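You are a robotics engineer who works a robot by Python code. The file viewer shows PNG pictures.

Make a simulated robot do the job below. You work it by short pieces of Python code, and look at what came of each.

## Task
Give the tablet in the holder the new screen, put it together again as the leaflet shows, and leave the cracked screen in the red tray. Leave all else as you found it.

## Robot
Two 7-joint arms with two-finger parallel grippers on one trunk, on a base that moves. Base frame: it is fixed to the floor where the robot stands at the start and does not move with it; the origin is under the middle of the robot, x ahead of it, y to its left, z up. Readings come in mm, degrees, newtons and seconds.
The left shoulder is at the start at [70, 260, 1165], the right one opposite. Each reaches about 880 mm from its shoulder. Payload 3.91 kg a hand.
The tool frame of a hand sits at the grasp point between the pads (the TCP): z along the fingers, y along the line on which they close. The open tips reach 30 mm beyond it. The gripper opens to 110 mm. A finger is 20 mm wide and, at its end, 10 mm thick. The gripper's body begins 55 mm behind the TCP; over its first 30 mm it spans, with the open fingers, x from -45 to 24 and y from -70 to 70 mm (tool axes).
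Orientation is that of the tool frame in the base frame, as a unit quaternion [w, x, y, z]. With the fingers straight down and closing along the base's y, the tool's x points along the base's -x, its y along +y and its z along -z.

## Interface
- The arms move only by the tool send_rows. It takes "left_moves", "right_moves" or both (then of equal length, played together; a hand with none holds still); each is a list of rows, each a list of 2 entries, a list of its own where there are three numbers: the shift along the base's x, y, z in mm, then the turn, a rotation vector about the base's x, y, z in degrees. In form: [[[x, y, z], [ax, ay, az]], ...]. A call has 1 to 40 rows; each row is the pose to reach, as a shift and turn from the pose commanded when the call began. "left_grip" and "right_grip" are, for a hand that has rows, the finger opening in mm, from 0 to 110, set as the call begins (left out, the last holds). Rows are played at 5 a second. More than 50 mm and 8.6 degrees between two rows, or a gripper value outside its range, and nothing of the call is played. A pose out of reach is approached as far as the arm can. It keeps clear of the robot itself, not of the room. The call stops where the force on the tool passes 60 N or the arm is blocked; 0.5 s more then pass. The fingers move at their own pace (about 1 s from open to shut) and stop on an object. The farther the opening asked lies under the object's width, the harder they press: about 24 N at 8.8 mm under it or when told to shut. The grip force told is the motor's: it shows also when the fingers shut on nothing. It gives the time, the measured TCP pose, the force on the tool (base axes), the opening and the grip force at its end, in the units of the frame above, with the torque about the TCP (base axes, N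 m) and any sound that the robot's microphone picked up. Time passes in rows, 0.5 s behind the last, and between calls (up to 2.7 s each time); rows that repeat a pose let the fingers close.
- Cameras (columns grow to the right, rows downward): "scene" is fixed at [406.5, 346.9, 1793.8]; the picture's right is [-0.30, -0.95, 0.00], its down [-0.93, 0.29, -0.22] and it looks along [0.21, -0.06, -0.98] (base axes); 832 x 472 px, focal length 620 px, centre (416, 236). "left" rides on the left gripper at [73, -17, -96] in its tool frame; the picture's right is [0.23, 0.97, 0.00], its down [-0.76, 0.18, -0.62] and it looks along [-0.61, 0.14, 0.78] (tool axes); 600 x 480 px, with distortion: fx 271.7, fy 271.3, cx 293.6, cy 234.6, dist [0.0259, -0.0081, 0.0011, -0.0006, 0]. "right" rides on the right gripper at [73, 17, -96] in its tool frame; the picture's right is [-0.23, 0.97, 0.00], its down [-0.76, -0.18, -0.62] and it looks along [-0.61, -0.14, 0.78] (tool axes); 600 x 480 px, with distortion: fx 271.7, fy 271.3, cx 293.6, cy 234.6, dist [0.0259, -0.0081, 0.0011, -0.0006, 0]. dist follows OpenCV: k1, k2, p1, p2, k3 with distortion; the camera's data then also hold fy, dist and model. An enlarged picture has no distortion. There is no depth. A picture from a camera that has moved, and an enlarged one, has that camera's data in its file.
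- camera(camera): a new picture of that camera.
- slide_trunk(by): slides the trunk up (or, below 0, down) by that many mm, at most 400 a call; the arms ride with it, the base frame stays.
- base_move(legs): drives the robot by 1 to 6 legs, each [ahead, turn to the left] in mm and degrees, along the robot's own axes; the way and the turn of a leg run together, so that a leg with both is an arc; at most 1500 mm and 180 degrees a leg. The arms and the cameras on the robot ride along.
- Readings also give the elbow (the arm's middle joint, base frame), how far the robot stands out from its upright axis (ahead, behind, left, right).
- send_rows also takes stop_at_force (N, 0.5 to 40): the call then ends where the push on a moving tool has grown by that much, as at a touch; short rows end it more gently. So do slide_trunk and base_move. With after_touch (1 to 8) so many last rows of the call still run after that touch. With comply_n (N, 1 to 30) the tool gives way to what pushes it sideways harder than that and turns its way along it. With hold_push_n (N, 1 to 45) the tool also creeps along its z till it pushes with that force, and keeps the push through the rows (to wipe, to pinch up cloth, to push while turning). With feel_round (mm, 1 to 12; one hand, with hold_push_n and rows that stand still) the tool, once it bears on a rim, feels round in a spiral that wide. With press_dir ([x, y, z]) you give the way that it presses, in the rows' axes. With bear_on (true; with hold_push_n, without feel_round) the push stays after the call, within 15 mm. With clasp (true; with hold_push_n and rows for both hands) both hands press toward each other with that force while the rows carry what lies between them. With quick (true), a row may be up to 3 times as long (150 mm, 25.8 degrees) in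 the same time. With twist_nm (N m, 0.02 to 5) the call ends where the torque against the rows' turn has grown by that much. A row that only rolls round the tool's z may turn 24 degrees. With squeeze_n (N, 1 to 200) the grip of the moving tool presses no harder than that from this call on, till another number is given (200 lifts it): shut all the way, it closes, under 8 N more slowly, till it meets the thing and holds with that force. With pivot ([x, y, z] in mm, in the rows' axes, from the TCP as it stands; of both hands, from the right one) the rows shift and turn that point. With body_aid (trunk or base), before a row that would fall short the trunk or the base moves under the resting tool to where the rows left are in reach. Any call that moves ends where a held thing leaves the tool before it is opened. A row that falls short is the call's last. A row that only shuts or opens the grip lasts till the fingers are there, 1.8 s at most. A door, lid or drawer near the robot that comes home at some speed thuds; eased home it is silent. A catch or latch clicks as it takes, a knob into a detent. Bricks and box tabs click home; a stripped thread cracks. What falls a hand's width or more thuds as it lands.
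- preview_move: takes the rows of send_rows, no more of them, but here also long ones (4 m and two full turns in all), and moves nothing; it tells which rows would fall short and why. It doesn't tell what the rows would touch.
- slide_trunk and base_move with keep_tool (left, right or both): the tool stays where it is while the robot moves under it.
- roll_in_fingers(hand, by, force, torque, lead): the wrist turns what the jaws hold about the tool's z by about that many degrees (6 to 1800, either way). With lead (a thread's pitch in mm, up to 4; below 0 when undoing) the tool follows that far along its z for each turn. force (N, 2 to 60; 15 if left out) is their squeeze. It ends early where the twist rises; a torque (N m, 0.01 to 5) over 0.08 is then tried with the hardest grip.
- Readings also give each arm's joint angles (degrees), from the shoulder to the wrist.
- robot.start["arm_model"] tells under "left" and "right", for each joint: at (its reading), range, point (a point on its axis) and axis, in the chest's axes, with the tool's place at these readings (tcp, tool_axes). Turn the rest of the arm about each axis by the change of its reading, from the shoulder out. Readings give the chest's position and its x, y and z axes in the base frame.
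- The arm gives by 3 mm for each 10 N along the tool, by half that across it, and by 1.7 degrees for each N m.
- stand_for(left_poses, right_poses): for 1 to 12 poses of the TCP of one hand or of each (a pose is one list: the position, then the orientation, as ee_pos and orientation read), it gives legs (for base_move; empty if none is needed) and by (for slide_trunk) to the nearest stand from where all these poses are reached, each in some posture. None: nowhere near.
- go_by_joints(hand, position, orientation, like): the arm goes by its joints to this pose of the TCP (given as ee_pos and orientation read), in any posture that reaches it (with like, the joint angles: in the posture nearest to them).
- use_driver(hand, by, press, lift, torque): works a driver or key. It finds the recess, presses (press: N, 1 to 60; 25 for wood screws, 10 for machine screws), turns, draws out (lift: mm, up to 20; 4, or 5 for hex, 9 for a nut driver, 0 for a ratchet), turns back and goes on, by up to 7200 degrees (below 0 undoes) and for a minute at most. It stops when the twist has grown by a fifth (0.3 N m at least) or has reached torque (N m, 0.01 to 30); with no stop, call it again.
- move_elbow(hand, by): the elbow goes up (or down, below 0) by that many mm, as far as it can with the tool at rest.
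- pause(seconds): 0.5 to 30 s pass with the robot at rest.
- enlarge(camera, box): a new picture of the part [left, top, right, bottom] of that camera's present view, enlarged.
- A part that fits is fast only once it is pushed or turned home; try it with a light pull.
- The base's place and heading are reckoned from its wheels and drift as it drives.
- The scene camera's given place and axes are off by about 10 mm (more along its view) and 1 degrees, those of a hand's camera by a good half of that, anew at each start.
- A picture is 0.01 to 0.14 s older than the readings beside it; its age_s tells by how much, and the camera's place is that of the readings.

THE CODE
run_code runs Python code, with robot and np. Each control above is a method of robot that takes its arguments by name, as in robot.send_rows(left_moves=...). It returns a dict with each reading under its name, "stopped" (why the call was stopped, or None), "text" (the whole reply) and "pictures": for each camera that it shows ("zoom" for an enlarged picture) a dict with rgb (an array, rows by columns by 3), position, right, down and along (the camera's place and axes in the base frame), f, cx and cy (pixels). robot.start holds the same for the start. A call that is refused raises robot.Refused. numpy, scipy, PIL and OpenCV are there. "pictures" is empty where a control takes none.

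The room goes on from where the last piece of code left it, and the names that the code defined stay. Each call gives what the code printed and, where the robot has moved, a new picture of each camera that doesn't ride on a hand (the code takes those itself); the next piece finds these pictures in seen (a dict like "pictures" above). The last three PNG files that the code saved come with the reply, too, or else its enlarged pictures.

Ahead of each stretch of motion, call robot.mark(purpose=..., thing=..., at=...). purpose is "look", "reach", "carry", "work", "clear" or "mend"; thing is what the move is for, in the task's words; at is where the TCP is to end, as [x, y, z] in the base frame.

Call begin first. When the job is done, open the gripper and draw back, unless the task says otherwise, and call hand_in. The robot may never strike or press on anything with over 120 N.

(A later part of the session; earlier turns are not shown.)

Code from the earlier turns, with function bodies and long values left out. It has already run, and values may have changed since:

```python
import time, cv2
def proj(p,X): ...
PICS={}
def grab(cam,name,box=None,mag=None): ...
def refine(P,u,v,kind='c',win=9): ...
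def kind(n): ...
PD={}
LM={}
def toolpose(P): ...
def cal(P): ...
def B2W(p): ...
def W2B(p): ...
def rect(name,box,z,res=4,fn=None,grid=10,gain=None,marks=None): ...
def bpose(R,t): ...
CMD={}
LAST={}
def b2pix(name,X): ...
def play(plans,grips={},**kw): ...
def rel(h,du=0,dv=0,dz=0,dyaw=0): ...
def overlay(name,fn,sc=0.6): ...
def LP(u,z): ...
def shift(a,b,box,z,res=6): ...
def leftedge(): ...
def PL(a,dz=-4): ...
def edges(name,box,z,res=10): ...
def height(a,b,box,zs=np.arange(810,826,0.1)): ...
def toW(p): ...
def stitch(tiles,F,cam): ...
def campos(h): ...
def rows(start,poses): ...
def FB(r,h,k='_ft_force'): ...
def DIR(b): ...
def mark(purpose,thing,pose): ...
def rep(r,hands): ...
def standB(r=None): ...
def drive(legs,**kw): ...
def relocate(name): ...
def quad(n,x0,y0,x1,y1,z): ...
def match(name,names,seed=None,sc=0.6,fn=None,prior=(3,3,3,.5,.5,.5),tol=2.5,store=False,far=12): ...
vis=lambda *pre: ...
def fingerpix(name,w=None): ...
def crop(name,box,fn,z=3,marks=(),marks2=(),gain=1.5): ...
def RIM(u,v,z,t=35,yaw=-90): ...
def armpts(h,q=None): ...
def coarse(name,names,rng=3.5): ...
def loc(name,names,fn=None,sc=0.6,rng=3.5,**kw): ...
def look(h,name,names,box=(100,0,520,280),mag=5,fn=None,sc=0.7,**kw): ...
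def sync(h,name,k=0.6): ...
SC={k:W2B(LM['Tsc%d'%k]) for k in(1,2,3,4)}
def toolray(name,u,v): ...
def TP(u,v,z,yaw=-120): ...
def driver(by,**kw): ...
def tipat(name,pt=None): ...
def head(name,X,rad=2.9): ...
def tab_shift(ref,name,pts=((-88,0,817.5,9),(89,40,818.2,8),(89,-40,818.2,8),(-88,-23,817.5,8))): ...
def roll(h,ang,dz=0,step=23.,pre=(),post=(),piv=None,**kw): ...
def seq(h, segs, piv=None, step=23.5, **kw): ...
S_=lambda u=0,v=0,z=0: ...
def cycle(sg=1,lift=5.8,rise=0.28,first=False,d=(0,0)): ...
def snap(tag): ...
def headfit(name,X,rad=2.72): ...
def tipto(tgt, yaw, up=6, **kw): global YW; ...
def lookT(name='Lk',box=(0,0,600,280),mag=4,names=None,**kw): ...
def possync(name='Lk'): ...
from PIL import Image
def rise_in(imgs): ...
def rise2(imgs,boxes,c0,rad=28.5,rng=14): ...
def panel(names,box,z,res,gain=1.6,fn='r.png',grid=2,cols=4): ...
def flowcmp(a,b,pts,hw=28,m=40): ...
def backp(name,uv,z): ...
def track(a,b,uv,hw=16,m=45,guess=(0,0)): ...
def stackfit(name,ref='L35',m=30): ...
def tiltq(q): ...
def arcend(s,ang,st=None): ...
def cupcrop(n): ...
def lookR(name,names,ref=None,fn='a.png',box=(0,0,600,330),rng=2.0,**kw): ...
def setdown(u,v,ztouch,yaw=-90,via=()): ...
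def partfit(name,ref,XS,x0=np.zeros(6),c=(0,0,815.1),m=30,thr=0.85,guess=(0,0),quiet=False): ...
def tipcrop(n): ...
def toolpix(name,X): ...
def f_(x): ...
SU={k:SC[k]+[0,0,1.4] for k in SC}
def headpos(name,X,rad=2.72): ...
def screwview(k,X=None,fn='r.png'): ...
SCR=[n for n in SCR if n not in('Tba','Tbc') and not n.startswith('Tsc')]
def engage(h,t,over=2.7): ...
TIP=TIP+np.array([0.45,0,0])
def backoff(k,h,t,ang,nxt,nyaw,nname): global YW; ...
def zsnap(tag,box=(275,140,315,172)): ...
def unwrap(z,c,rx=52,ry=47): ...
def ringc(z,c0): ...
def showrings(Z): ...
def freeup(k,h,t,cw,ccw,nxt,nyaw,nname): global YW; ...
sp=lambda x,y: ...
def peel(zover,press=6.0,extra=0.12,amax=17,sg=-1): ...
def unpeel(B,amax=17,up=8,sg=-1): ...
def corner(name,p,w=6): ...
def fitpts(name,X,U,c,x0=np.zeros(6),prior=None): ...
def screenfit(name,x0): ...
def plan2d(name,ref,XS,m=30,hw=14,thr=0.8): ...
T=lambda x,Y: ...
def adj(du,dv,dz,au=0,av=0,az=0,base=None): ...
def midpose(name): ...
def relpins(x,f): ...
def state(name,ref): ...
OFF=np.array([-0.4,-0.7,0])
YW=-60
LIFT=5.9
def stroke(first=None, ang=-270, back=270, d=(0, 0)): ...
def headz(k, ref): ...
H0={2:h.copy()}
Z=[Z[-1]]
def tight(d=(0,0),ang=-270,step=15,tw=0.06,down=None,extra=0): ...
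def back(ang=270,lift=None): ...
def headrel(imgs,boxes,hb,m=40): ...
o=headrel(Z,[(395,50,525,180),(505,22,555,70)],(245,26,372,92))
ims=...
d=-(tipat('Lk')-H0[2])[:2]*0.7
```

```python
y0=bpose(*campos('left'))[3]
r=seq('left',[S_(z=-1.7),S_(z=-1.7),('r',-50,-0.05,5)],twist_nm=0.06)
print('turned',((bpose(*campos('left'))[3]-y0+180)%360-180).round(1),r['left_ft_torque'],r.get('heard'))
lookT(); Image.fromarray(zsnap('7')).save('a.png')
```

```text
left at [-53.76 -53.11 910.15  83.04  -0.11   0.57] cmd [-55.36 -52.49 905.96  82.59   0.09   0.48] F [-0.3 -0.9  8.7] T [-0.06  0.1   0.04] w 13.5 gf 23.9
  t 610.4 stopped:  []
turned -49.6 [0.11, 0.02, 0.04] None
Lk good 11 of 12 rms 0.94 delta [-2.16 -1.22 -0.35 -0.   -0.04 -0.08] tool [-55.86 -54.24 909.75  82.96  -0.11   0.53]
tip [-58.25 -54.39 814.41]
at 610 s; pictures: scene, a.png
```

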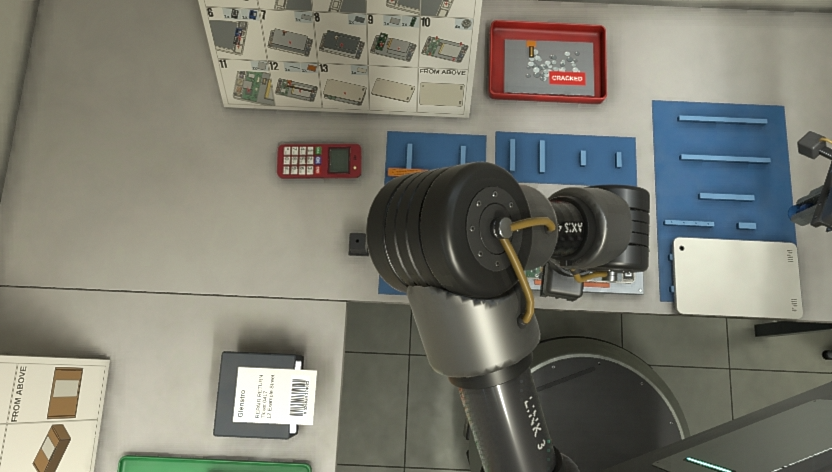

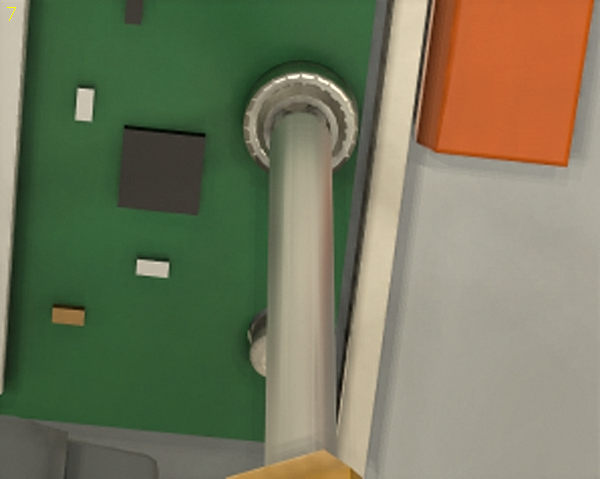

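```python
for n in ['L14','L18','L19','L20','L21','L22','L23','L24','L25','L26','L27','L28','L29','L30','Lk2','L31','L32','L33','L34','L35','L36','L37']:
    P=PICS[n]; print(n,P['rgb'].shape,round(P['f']),bpose(*toolpose(P)).round(1),n in PD)
```

```text
L14 (1390, 2376, 3) 1358 [-37.   28.6 851.8 -90.1  -0.2  -0.1] True
L18 (956, 2369, 3) 1087 [-224.1   60.3  831.1  -89.7    0.     0.2] True
L19 (1191, 1903, 3) 1087 [-346.   -15.1  894.7  -60.3   -0.1   -0.4] True
L20 (956, 2136, 3) 1087 [-344.9  -14.8  895.5  -60.3   -0.    -0.4] True
L21 (1391, 2377, 3) 1358 [ -57.    54.7  926.2 -119.4    0.3    0.2] True
L22 (1391, 2377, 3) 1358 [-57.8  54.6 915.6 -15.3   0.7  -0.5] True
L23 (1391, 2377, 3) 1358 [-59.2  53.5 914.4  74.9   0.2   0.3] True
L24 (895, 1889, 3) 1358 [-55.9  53.9 912.3  74.9   0.2   0.7] True
L25 (895, 1889, 3) 1358 [-55.4  54.6 912.9  74.3  -0.    0.3] True
L26 (895, 1889, 3) 1358 [-56.7  54.8 914.5  74.4   0.1   0.5] True
L27 (895, 1889, 3) 1358 [-57.3  54.9 911.3  74.4   0.1   0.5] True
L28 (1190, 2176, 3) 1358 [-56.9  54.8 911.6 -15.8   0.6   0.1] True
L29 (895, 1889, 3) 1358 [-57.9  54.5 915.2  74.5   0.1   0.5] True
L30 (1190, 2176, 3) 1358 [-56.9  55.2 911.8 -15.8   0.3   0.1] True
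Lk2 (1190, 2176, 3) 1358 [-56.5  55.8 917.4 -15.4   0.4   0.2] True
L31 (1311, 2368, 3) 1087 [-345.   -14.1  942.5  -60.3    0.2   -0.5] False
L32 (1311, 2368, 3) 1087 [-344.2  -13.7  896.4  -60.3    0.5   -0.5] False
L33 (1311, 2368, 3) 1087 [ -1.1  -1.  860.  -90.2   0.2  -0.2] True
L34 (1311, 2368, 3) 1087 [ -1.3   0.9 846.6 -90.4  -0.3  -0.6] True
L35 (1311, 2368, 3) 1087 [ -1.1  -0.1 846.2 -89.9   0.   -0.3] True
L36 (1311, 2368, 3) 1087 [ -1.1   0.3 850.8 -89.9   0.   -0.3] True
L37 (1311, 2368, 3) 1087 [ -0.9  -0.1 846.1 -89.9   0.   -0.2] True
at 610 s; pictures: none, as the robot has not moved
```

```python
def hcrop(n,X,mm=5.5,px=440):
    P=PICS[n]; C=cal(P); uv=b2pix(n,np.atleast_2d(X))[0]; dep=(B2W(X)-C['position'])@C['along']; k=P['f']/dep; s=px/(2*mm*k)
    im=cv2.warpAffine(P['rgb'],np.array([[s,0,px/2-s*uv[0]],[0,s,px/2-s*uv[1]]]),(px,px),flags=cv2.INTER_CUBIC)
    c=W2B(C['position'])-X; ang=np.degrees(np.arctan2(np.hypot(*c[:2]),c[2]))
    im=np.clip(im*1.4,0,255).astype(np.uint8); cv2.putText(im,'%s %.0fdeg'%(n,ang),(5,22),0,0.7,(255,255,0),2); return im
look('left','L43',SCR,box=(200,90,400,230),mag=6,tol=5,prior=(3,3,3,.12,.12,.3)) if False else None
P=grab('left','L43',box=[245,110,345,190],mag=6); P['w']=13.5; PD['L43']=PD['Lk'].copy()
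ims=[hcrop(n,SC[1]) for n in['L21','L22','L23','L24','L27','L28','L30']]+[hcrop('L43',SC[2])]
Image.fromarray(np.vstack([np.hstack(ims[:4]),np.hstack(ims[4:])])).save('a.png')
```

```text
at 610 s; pictures: a.png
```

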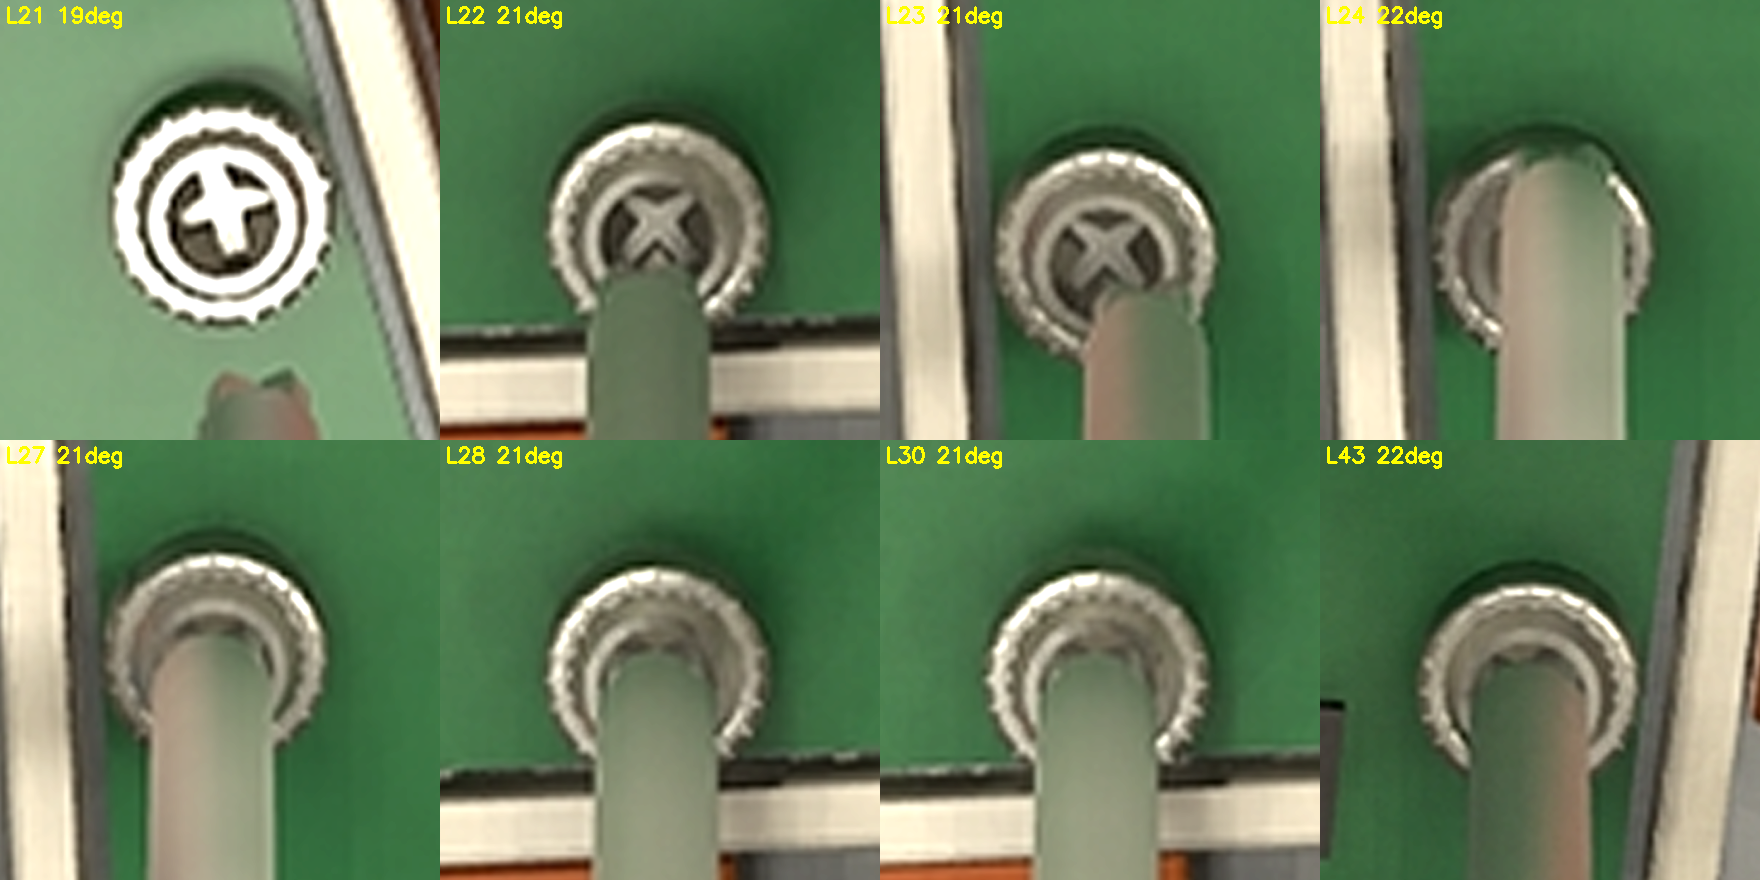

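```python
r=seq('left',[S_(z=3.5),S_(z=4)])
lookT(); print(bpose(*toolpose(PICS['Lk'])))
P=grab('left','L44',box=[245,110,345,190],mag=6); P['w']=13.5; PD['L44']=PD['Lk'].copy()
h=headpos('L44',SC[2]); rect('L44',(-62.5,-59.5,-52.5,-49.5),817.0,60,'r.png',grid=2,gain=1.3)
```

```text
left at [-56.47 -53.75 913.72  82.64   0.19   0.42] cmd [-55.36 -52.49 913.46  82.59   0.09   0.48] F [-0.7 -0.1 -2.2] T [-0.01  0.02  0.03] w 13.5 gf 23.9
  t 611.2 stopped:  []
Lk good 12 of 12 rms 1.4 delta [ 1.14 -0.73 -1.17  0.07 -0.08  0.44] tool [-55.15 -54.93 912.43  83.08   0.26   0.34]
tip [-57.22 -54.47 817.08]
[-55.15 -54.93 912.43  83.08   0.26   0.34]
head [-58.23 -54.52] 93.8
at 611 s; pictures: scene, r.png
```

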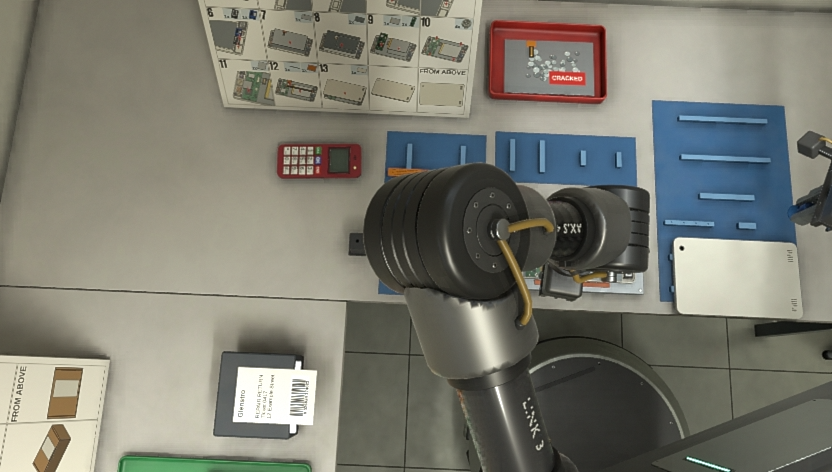

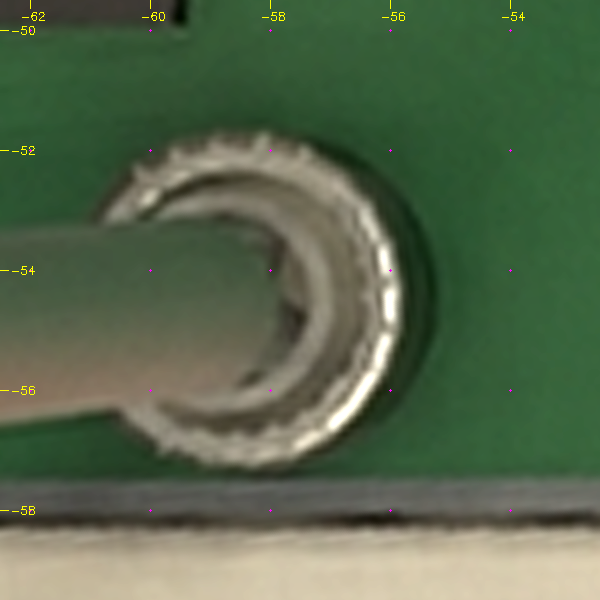

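```python
overlay('Lk','a.png',0.7)
Image.fromarray(np.hstack([np.array(Image.fromarray(PICS[n]['rgb']).resize((800,640))) for n in('L43','L44')])).save('b.png')
```

```text
at 611 s; pictures: a.png, b.png
```

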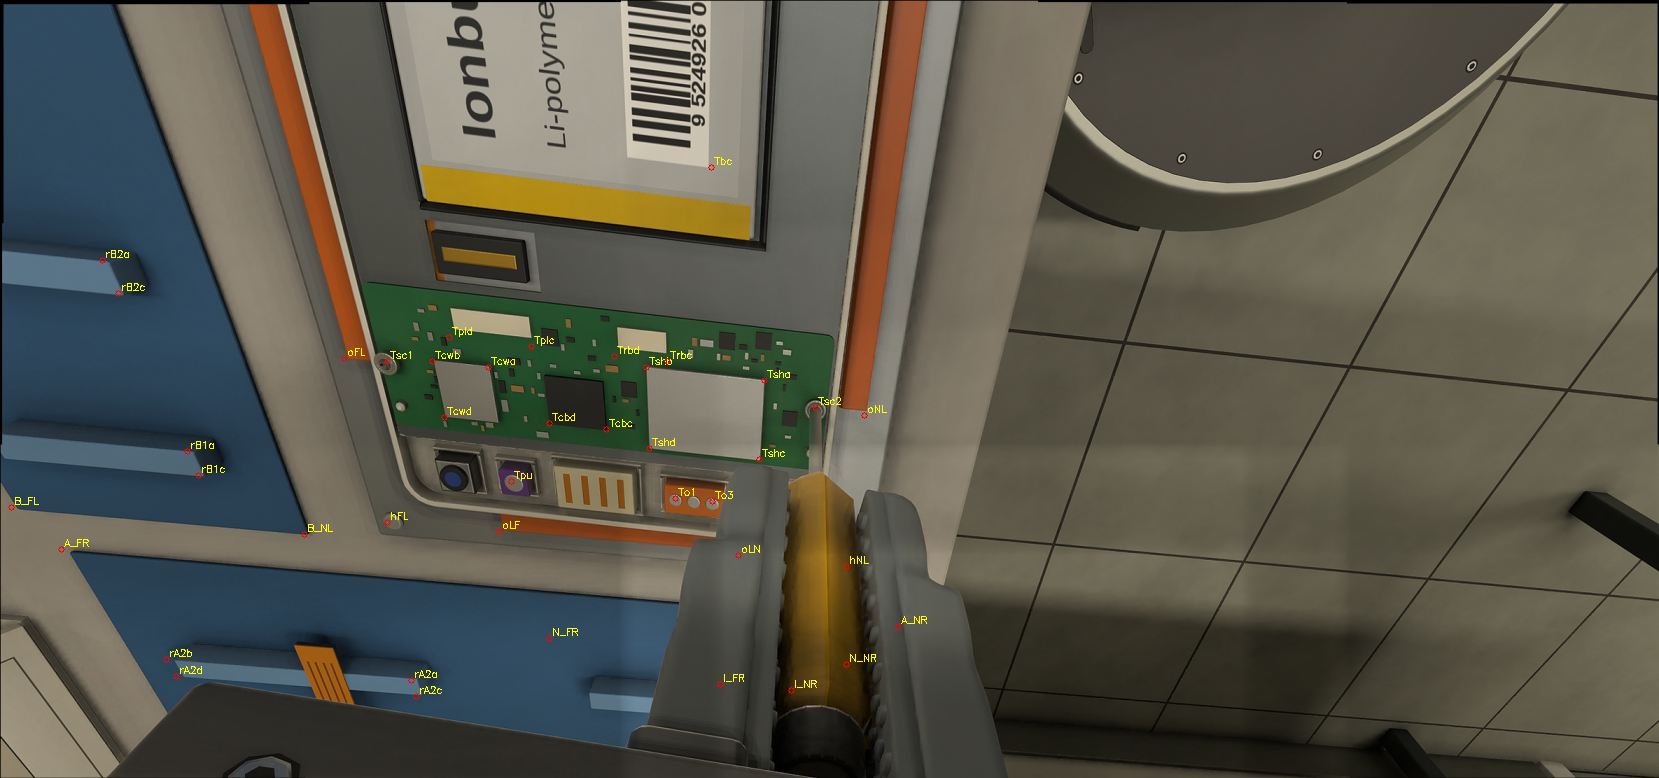

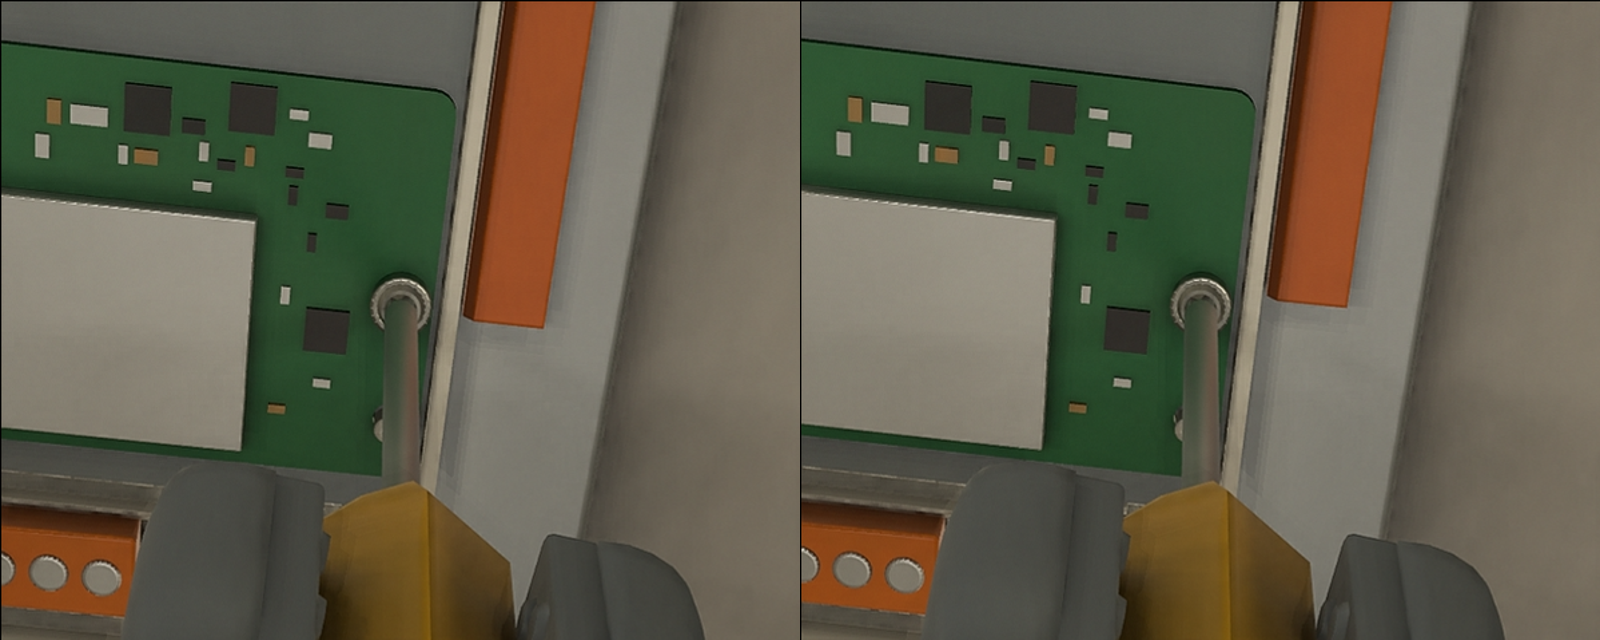

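```python
mark('mend','tablet',rel('left',0,0,-6))
r=seq('left',[S_(z=-1.5),S_(z=-2.5),S_(z=-2)])
lookT(names=SCR+['oFL','oNL','rB1a','rB1c','rB2a','rB2c','B_NL','hFL']); 
P=grab('left','L45',box=[245,110,345,190],mag=6); P['w']=13.5; PD['L45']=PD['Lk'].copy()
Image.fromarray(np.hstack([np.array(Image.fromarray(PICS[n]['rgb']).resize((800,640))) for n in('L43','L45')])).save('b.png')
```

```text
left at [-54.85 -53.15 909.67  82.69  -0.22   0.5 ] cmd [-55.36 -52.49 907.46  82.59   0.09   0.48] F [-1.4 -1.   5.8] T [-0.11  0.06  0.07] w 13.5 gf 23.8
  t 612.3 stopped:  []
Lk good 19 of 20 rms 1.0 delta [-0.89 -1.52  0.65  0.16 -0.05  0.02] tool [-55.66 -54.42 910.24  82.71  -0.06   0.45]
tip [-57.91 -54.49 814.89]
at 612 s; pictures: scene, b.png
```

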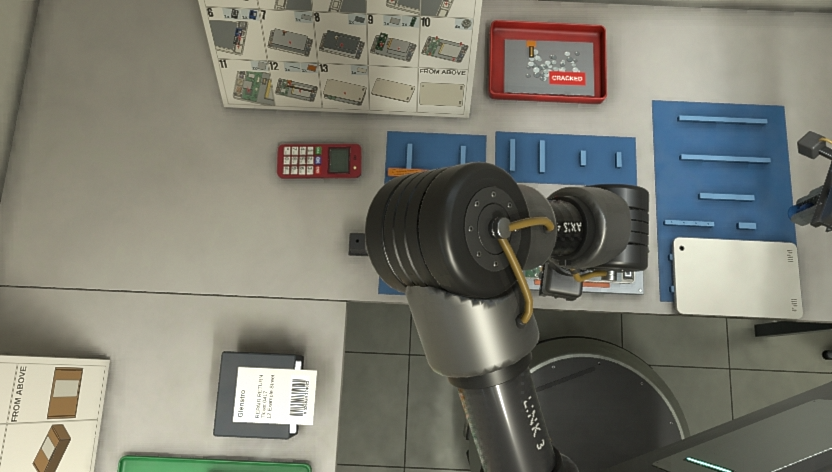

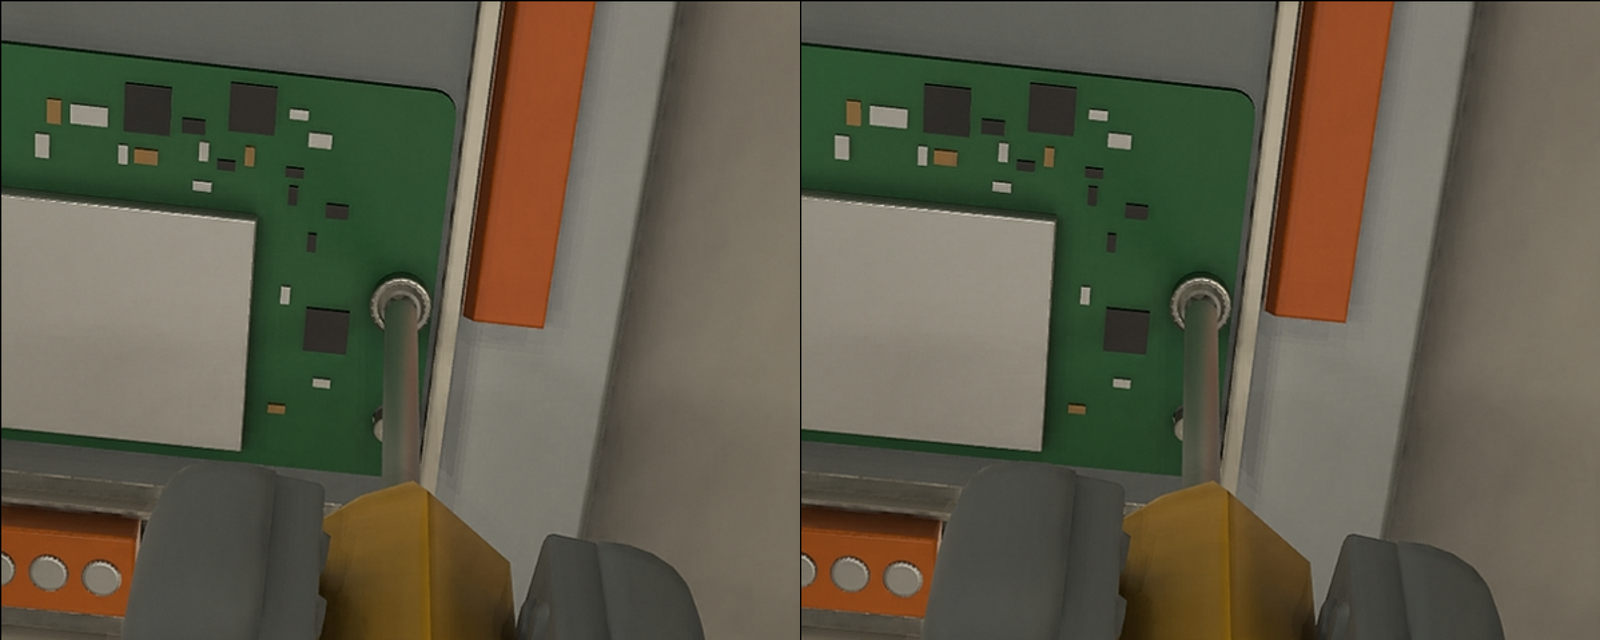

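```python
def hcrop2(n,X,px=600,mm=3.6,gain=2.2):
    h=headpos(n,X); P=PICS[n]; C=cal(P); uv=b2pix(n,np.atleast_2d(h))[0]; dep=(B2W(h)-C['position'])@C['along']; k=P['f']/dep; s=px/(2*mm*k)
    im=cv2.warpAffine(P['rgb'],np.array([[s,0,px/2-s*uv[0]],[0,s,px*0.6-s*uv[1]]]),(px,int(px*0.65)),flags=cv2.INTER_CUBIC)
    im=(255*(np.clip(im*1.0,0,255)/255.)**0.55).astype(np.uint8); cv2.putText(im,n,(5,22),0,0.7,(255,255,0),2); return im
ims=[hcrop2(n,SC[1]) for n in['L22','L23','L27','L28']]+[hcrop2(n,SC[2]) for n in['L43','L45']]
Image.fromarray(np.vstack([np.hstack(ims[:3]),np.hstack(ims[3:])])).save('a.png')
for im in ims: print(im[40:190:5,280:320,1].mean(1).round().astype(int).tolist())
```

```text
head [-57.44  54.92] 94.0
head [-58.51  54.48] 92.6
head [-57.55  54.73] 88.3
head [-57.44  55.02] 93.5
head [-58.25 -54.33] 91.9
head [-58.04 -54.41] 93.8
[120, 119, 117, 116, 114, 113, 112, 111, 110, 106, 101, 96, 95, 94, 85, 72, 78, 90, 118, 158, 190, 209, 210, 201, 192, 180, 168, 164, 157, 146]
[128, 126, 124, 123, 123, 124, 123, 121, 115, 106, 97, 94, 96, 95, 94, 92, 81, 79, 113, 147, 180, 202, 210, 205, 187, 169, 162, 158, 151, 147]
[128, 127, 125, 124, 124, 123, 122, 119, 113, 106, 100, 97, 97, 100, 102, 98, 92, 91, 89, 117, 162, 195, 212, 211, 199, 178, 156, 149, 153, 149]
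[117, 114, 112, 111, 109, 108, 108, 108, 109, 109, 108, 106, 104, 100, 97, 93, 81, 74, 106, 143, 177, 200, 209, 207, 193, 178, 173, 169, 158, 149]
[118, 118, 117, 117, 116, 115, 115, 115, 112, 108, 96, 85, 82, 88, 90, 90, 87, 83, 88, 99, 132, 163, 196, 213, 199, 159, 143, 155, 157, 150]
[118, 118, 117, 116, 114, 112, 111, 111, 113, 109, 103, 91, 79, 78, 89, 92, 89, 85, 81, 96, 116, 155, 188, 200, 189, 173, 160, 152, 155, 150]
at 612 s; pictures: a.png
```

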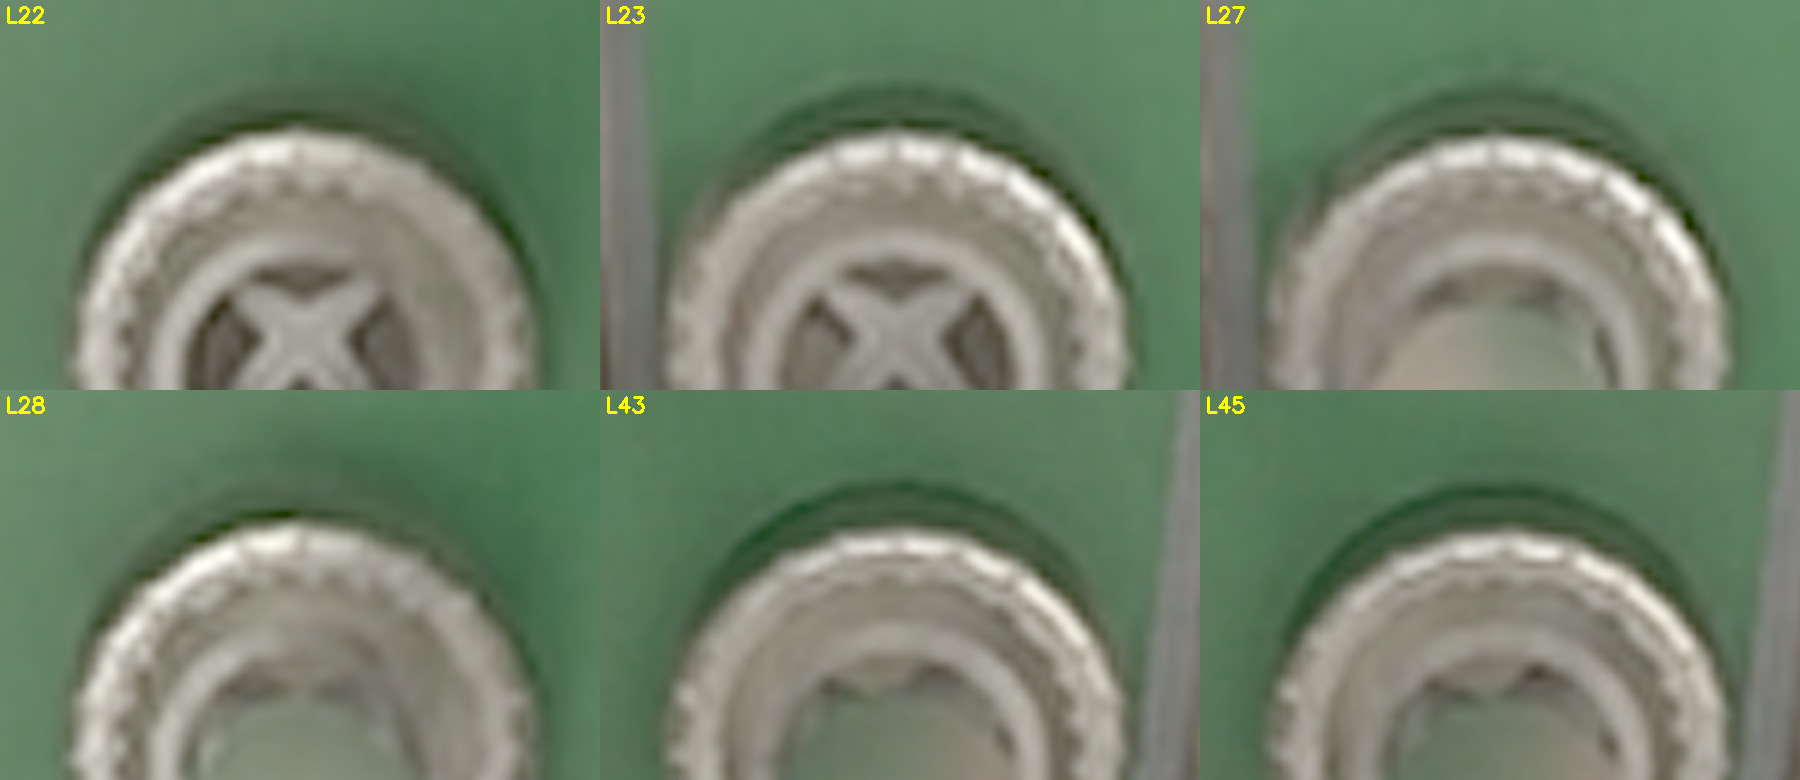

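```python
mark('clear','screw (near left)',rel('left',0,0,5))
r=seq('left',[('r',4.5,0.5,6),S_(z=2),S_(z=2.3)])
lookT(names=SCR+['oFL','oNL','rB1a','rB1c','rB2a','rB2c','B_NL','hFL']); 
P=grab('left','L46',box=[245,110,345,190],mag=6); P['w']=13.5; PD['L46']=PD['Lk'].copy()
Image.fromarray(np.hstack([np.array(Image.fromarray(PICS[n]['rgb']).resize((800,640))) for n in('L45','L46')])).save('b.png')
rect('L46',(-62.5,-59.5,-52.5,-49.5),817.0,60,'r.png',grid=2,gain=1.3)
```

```text
left at [-55.42 -53.05 913.36  87.25  -0.18   0.02] cmd [-55.36 -52.37 912.26  87.09   0.05   0.48] F [-0.8 -0.1 -1. ] T [ 0.01  0.   -0.01] w 13.5 gf 24.4
  t 613.5 stopped:  []
Lk good 20 of 20 rms 0.96 delta [-0.57 -1.06 -0.45  0.19 -0.01  0.06] tool [-55.96 -53.86 912.86  87.31   0.01   0.01]
tip [-57.48 -53.93 817.5 ]
at 614 s; pictures: scene, b.png, r.png
```

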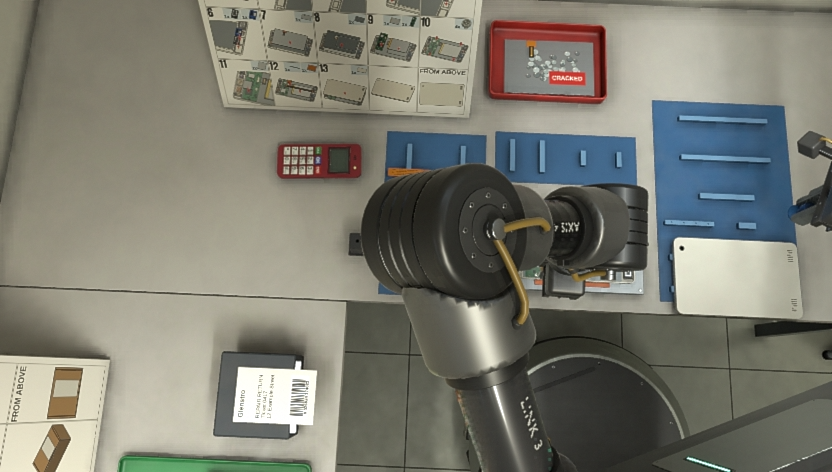

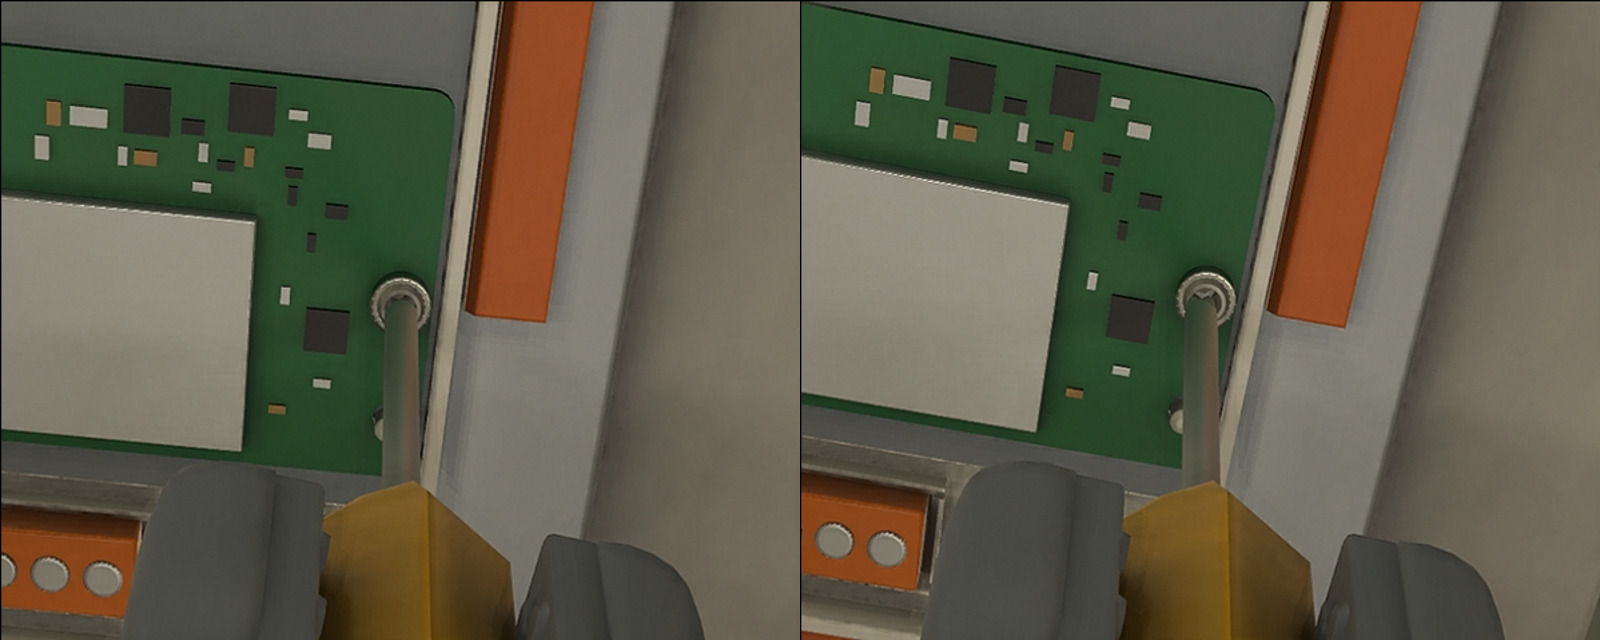

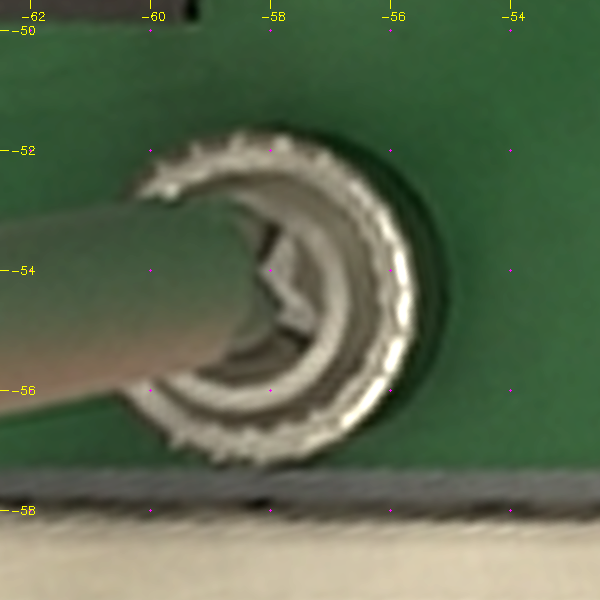

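```python
def yawL():
    y=bpose(CMD['left'][1],CMD['left'][0])[3]; return y-360 if y>5 else y
def tipgo(tgt,yaw,up=6):
    global YW
    cur=W2B(CMD['left'][0]+CMD['left'][1]@TIP); y0=yawL(); tgt=np.array(tgt,float); d=tgt-cur; ang=yaw-y0
    n=max(int(np.ceil(abs(ang)/22))+1,int(np.ceil(np.linalg.norm(d[:2])/28))+2); v=np.minimum(1,np.minimum(np.arange(1,n+1),n+1-np.arange(1,n+1))*0.5); f=np.cumsum(v)/v.sum()
    zt=max(cur[2]+5,tgt[2]+up); ps=[TP(cur[0],cur[1],cur[2]+(zt-cur[2])*0.5,y0)]
    for i,s in enumerate(f): ps.append(TP(cur[0]+d[0]*s,cur[1]+d[1]*s,zt if i<n-1 else zt-0.15*(zt-tgt[2]),y0+ang*s))
    for s in(0.6,1): ps.append(TP(tgt[0],tgt[1],zt+(tgt[2]-zt)*s,yaw))
    r=play({'left':ps},{},quick=True); YW=yaw; print(r['left_joint angles'],r.get("left joints allow a turn about the tool's z of")); return r
possync(); print(yawL())
X=SU[4]+[0,0,3.2]; mark('reach','screw (near right)',TP(*X,-60))
r=tipgo(X,-60); lookT(fn='a.png'); h,t=screwview(4)
```

```text
-272.9084809385088
left at [ 60.33 -55.95 916.13 -60.03  -0.03   0.15] cmd [ 61.16 -55.48 916.83 -60.     0.     0.  ] F [-0.2  0.  -0.3] T [ 0.03 -0.01  0.  ] w 13.5 gf 23.9
  t 616.7 stopped:  []
[111.4, -7.7, -110.0, 118.9, -60.2, 8.1, 133.0] [310.0, -40.0]
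Lk good 10 of 14 rms 1.44 delta [-0.77  1.1  -2.24  0.09  0.03  0.13] tool [ 59.4  -54.57 913.95 -59.9    0.06   0.18]
tip [ 60.32 -53.58 818.58]
head [ 60.81 -54.26] 46.5
head - tip [ 0.48 -0.68 -0.31]
at 617 s; pictures: scene, a.png, r.png
```

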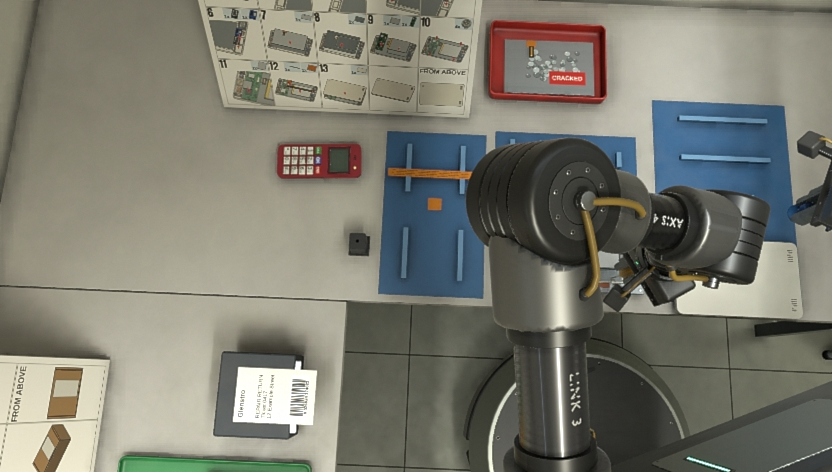

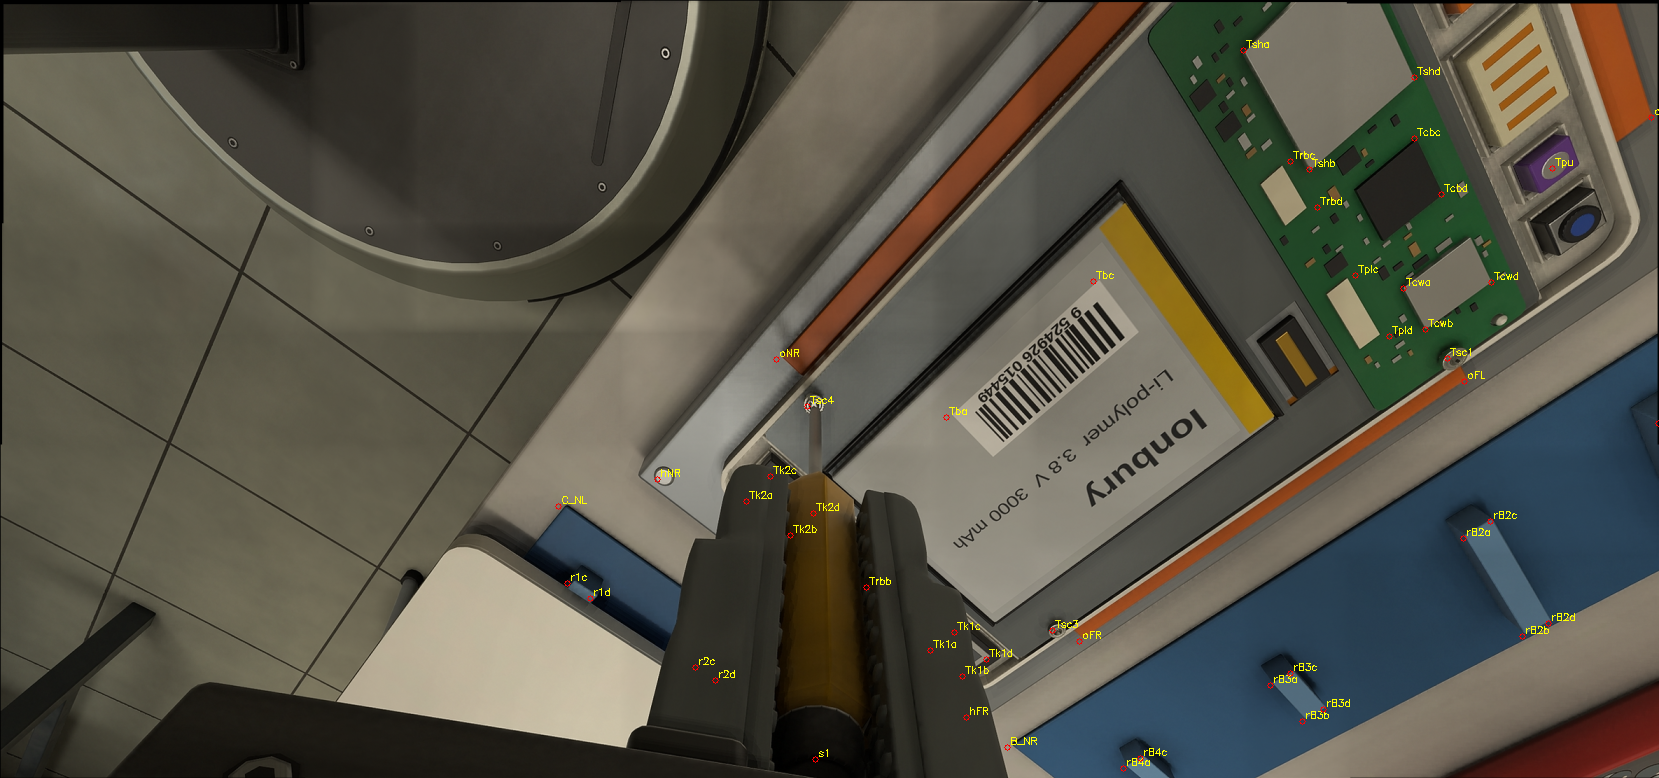

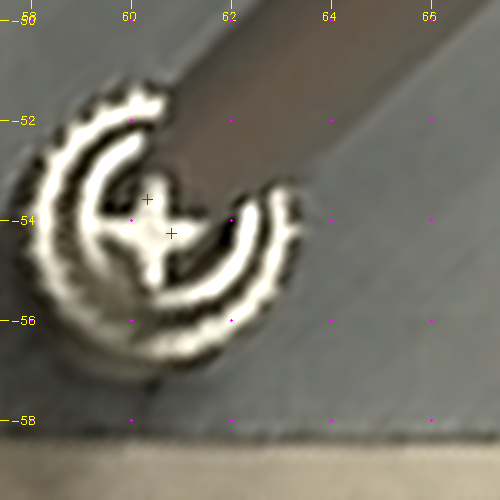

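```python
N4=['oNR','hNR','C_NL','oFL','oFR','rB2a','rB2b','rB2c','rB2d','rB3a','rB3b','rB3c','rB3d','rB4a','rB4c','B_NR','r1c','r1d']
PD.pop('Lk'); loc('Lk',N4,'a.png',0.7,tol=4,prior=(3,3,3,.12,.12,.3)); print(tipat('Lk'))
h=headpos('Lk',SU[4]+OFF); h,t=screwview(4,h)
for n in ['Tsha','Tshb','Tshd','Tcwa','Tcwd','Tpu','Tcbd']:
    P=PICS['Lk']; u,v=proj(cal(P),LM[n])[0]; k,w=kind(n); q=refine(P,u,v,k,max(w,7) if k=='c' else 14); print(n,(backp('Lk',q,W2B(LM[n])[2])-W2B(LM[n])).round(2))
```

```text
Lk good 13 of 16 rms 0.5 delta [ 0.17  0.51 -0.01 -0.04  0.02  0.08] tool [ 60.39 -55.44 916.06 -59.95  -0.07   0.18]
[ 61.32 -54.67 820.69]
head [ 62.26 -54.56] 78.9
head [ 62.26 -54.56] 78.7
head - tip [ 0.94  0.1  -2.42]
Tsha [ 0.41 -0.08  0.  ]
Tshb [0.44 0.08 0.  ]
Tshd [0.34 0.17 0.  ]
Tcwa [ 0.35 -0.01  0.  ]
Tcwd [0.09 0.38 0.  ]
Tpu [-0.53  0.23  0.  ]
Tcbd [0.12 0.28 0.  ]
at 617 s; pictures: a.png, r.png
```

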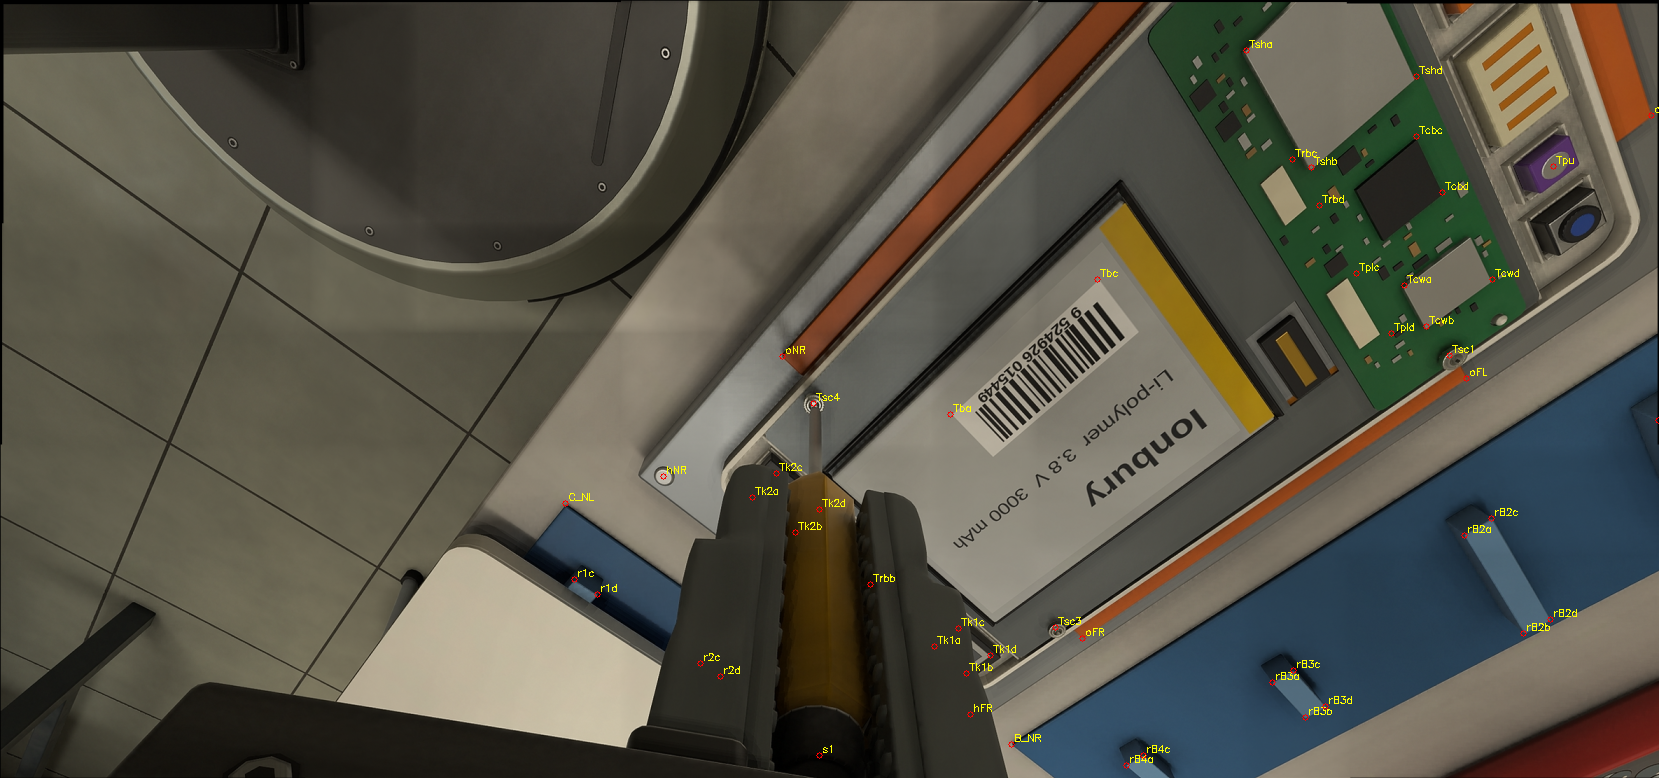

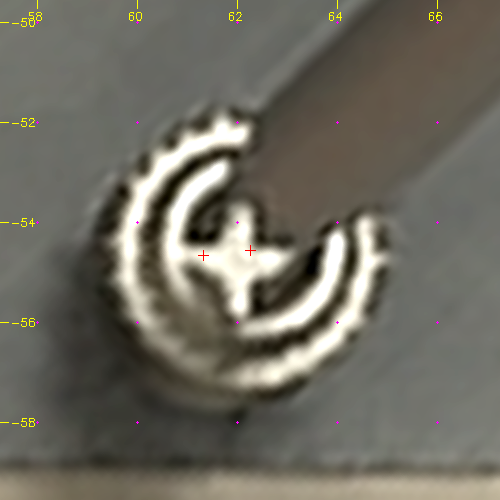

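```python
SCR0=list(SCR); SCR=N4
def stroke(first=None,ang=-270,back=270,d=(0,0),dz=0):
    s=[] if first else [S_(d[0],d[1],-LIFT*.3),S_(z=-LIFT*.4+dz),S_(z=-LIFT*.3)]
    s+=[('r',ang,0.3*ang/270),S_(z=LIFT*.5),S_(z=LIFT*.5),('r',back,0)]
    return seq('left',s)
def headz(k,ref):
    lookT(); h=headpos('Lk',ref); C=W2B(cal(PICS['Lk'])['position']); w=h[:2]-C[:2]; L=np.linalg.norm(w); w/=L
    dz=((h-ref)[:2]@w)*(C[2]-h[2])/L; print('head sank',round(-dz,2),'side',round(float(w[0]*(h-ref)[1]-w[1]*(h-ref)[0]),2),'tip-head',(tipat('Lk')-ref).round(2)); return h
LIFT=6.2
H0[4]=h.copy(); mark('work','screw (near right)',rel('left',0,0,-7))
r=engage(h,t,4.0); dep=h[2]-tipat('Lk')[2]
Z=[zsnap('in')]
if dep>2.1:
    r=stroke(first=True); headz(4,H0[4]); Z.append(zsnap('1'))
Image.fromarray(np.hstack(Z)).save('a.png')
```

```text
left at [ 61.92 -55.83 912.64 -60.     0.07   0.34] cmd [ 61.04 -55.45 908.03 -60.     0.     0.  ] F [-0.4 -0.  11.4] T [-0.06  0.04  0.03] w 13.5 gf 23.9
  t 617.8 stopped:  []
Lk good 14 of 18 rms 0.54 delta [ 0.14  0.67 -0.04 -0.04 -0.04  0.  ] tool [ 62.12 -55.21 912.6  -59.99   0.03   0.3 ]
tip [ 62.84 -54.28 817.23]
depth 1.04 off [0.58 0.29]
at 618 s; pictures: scene, a.png
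```

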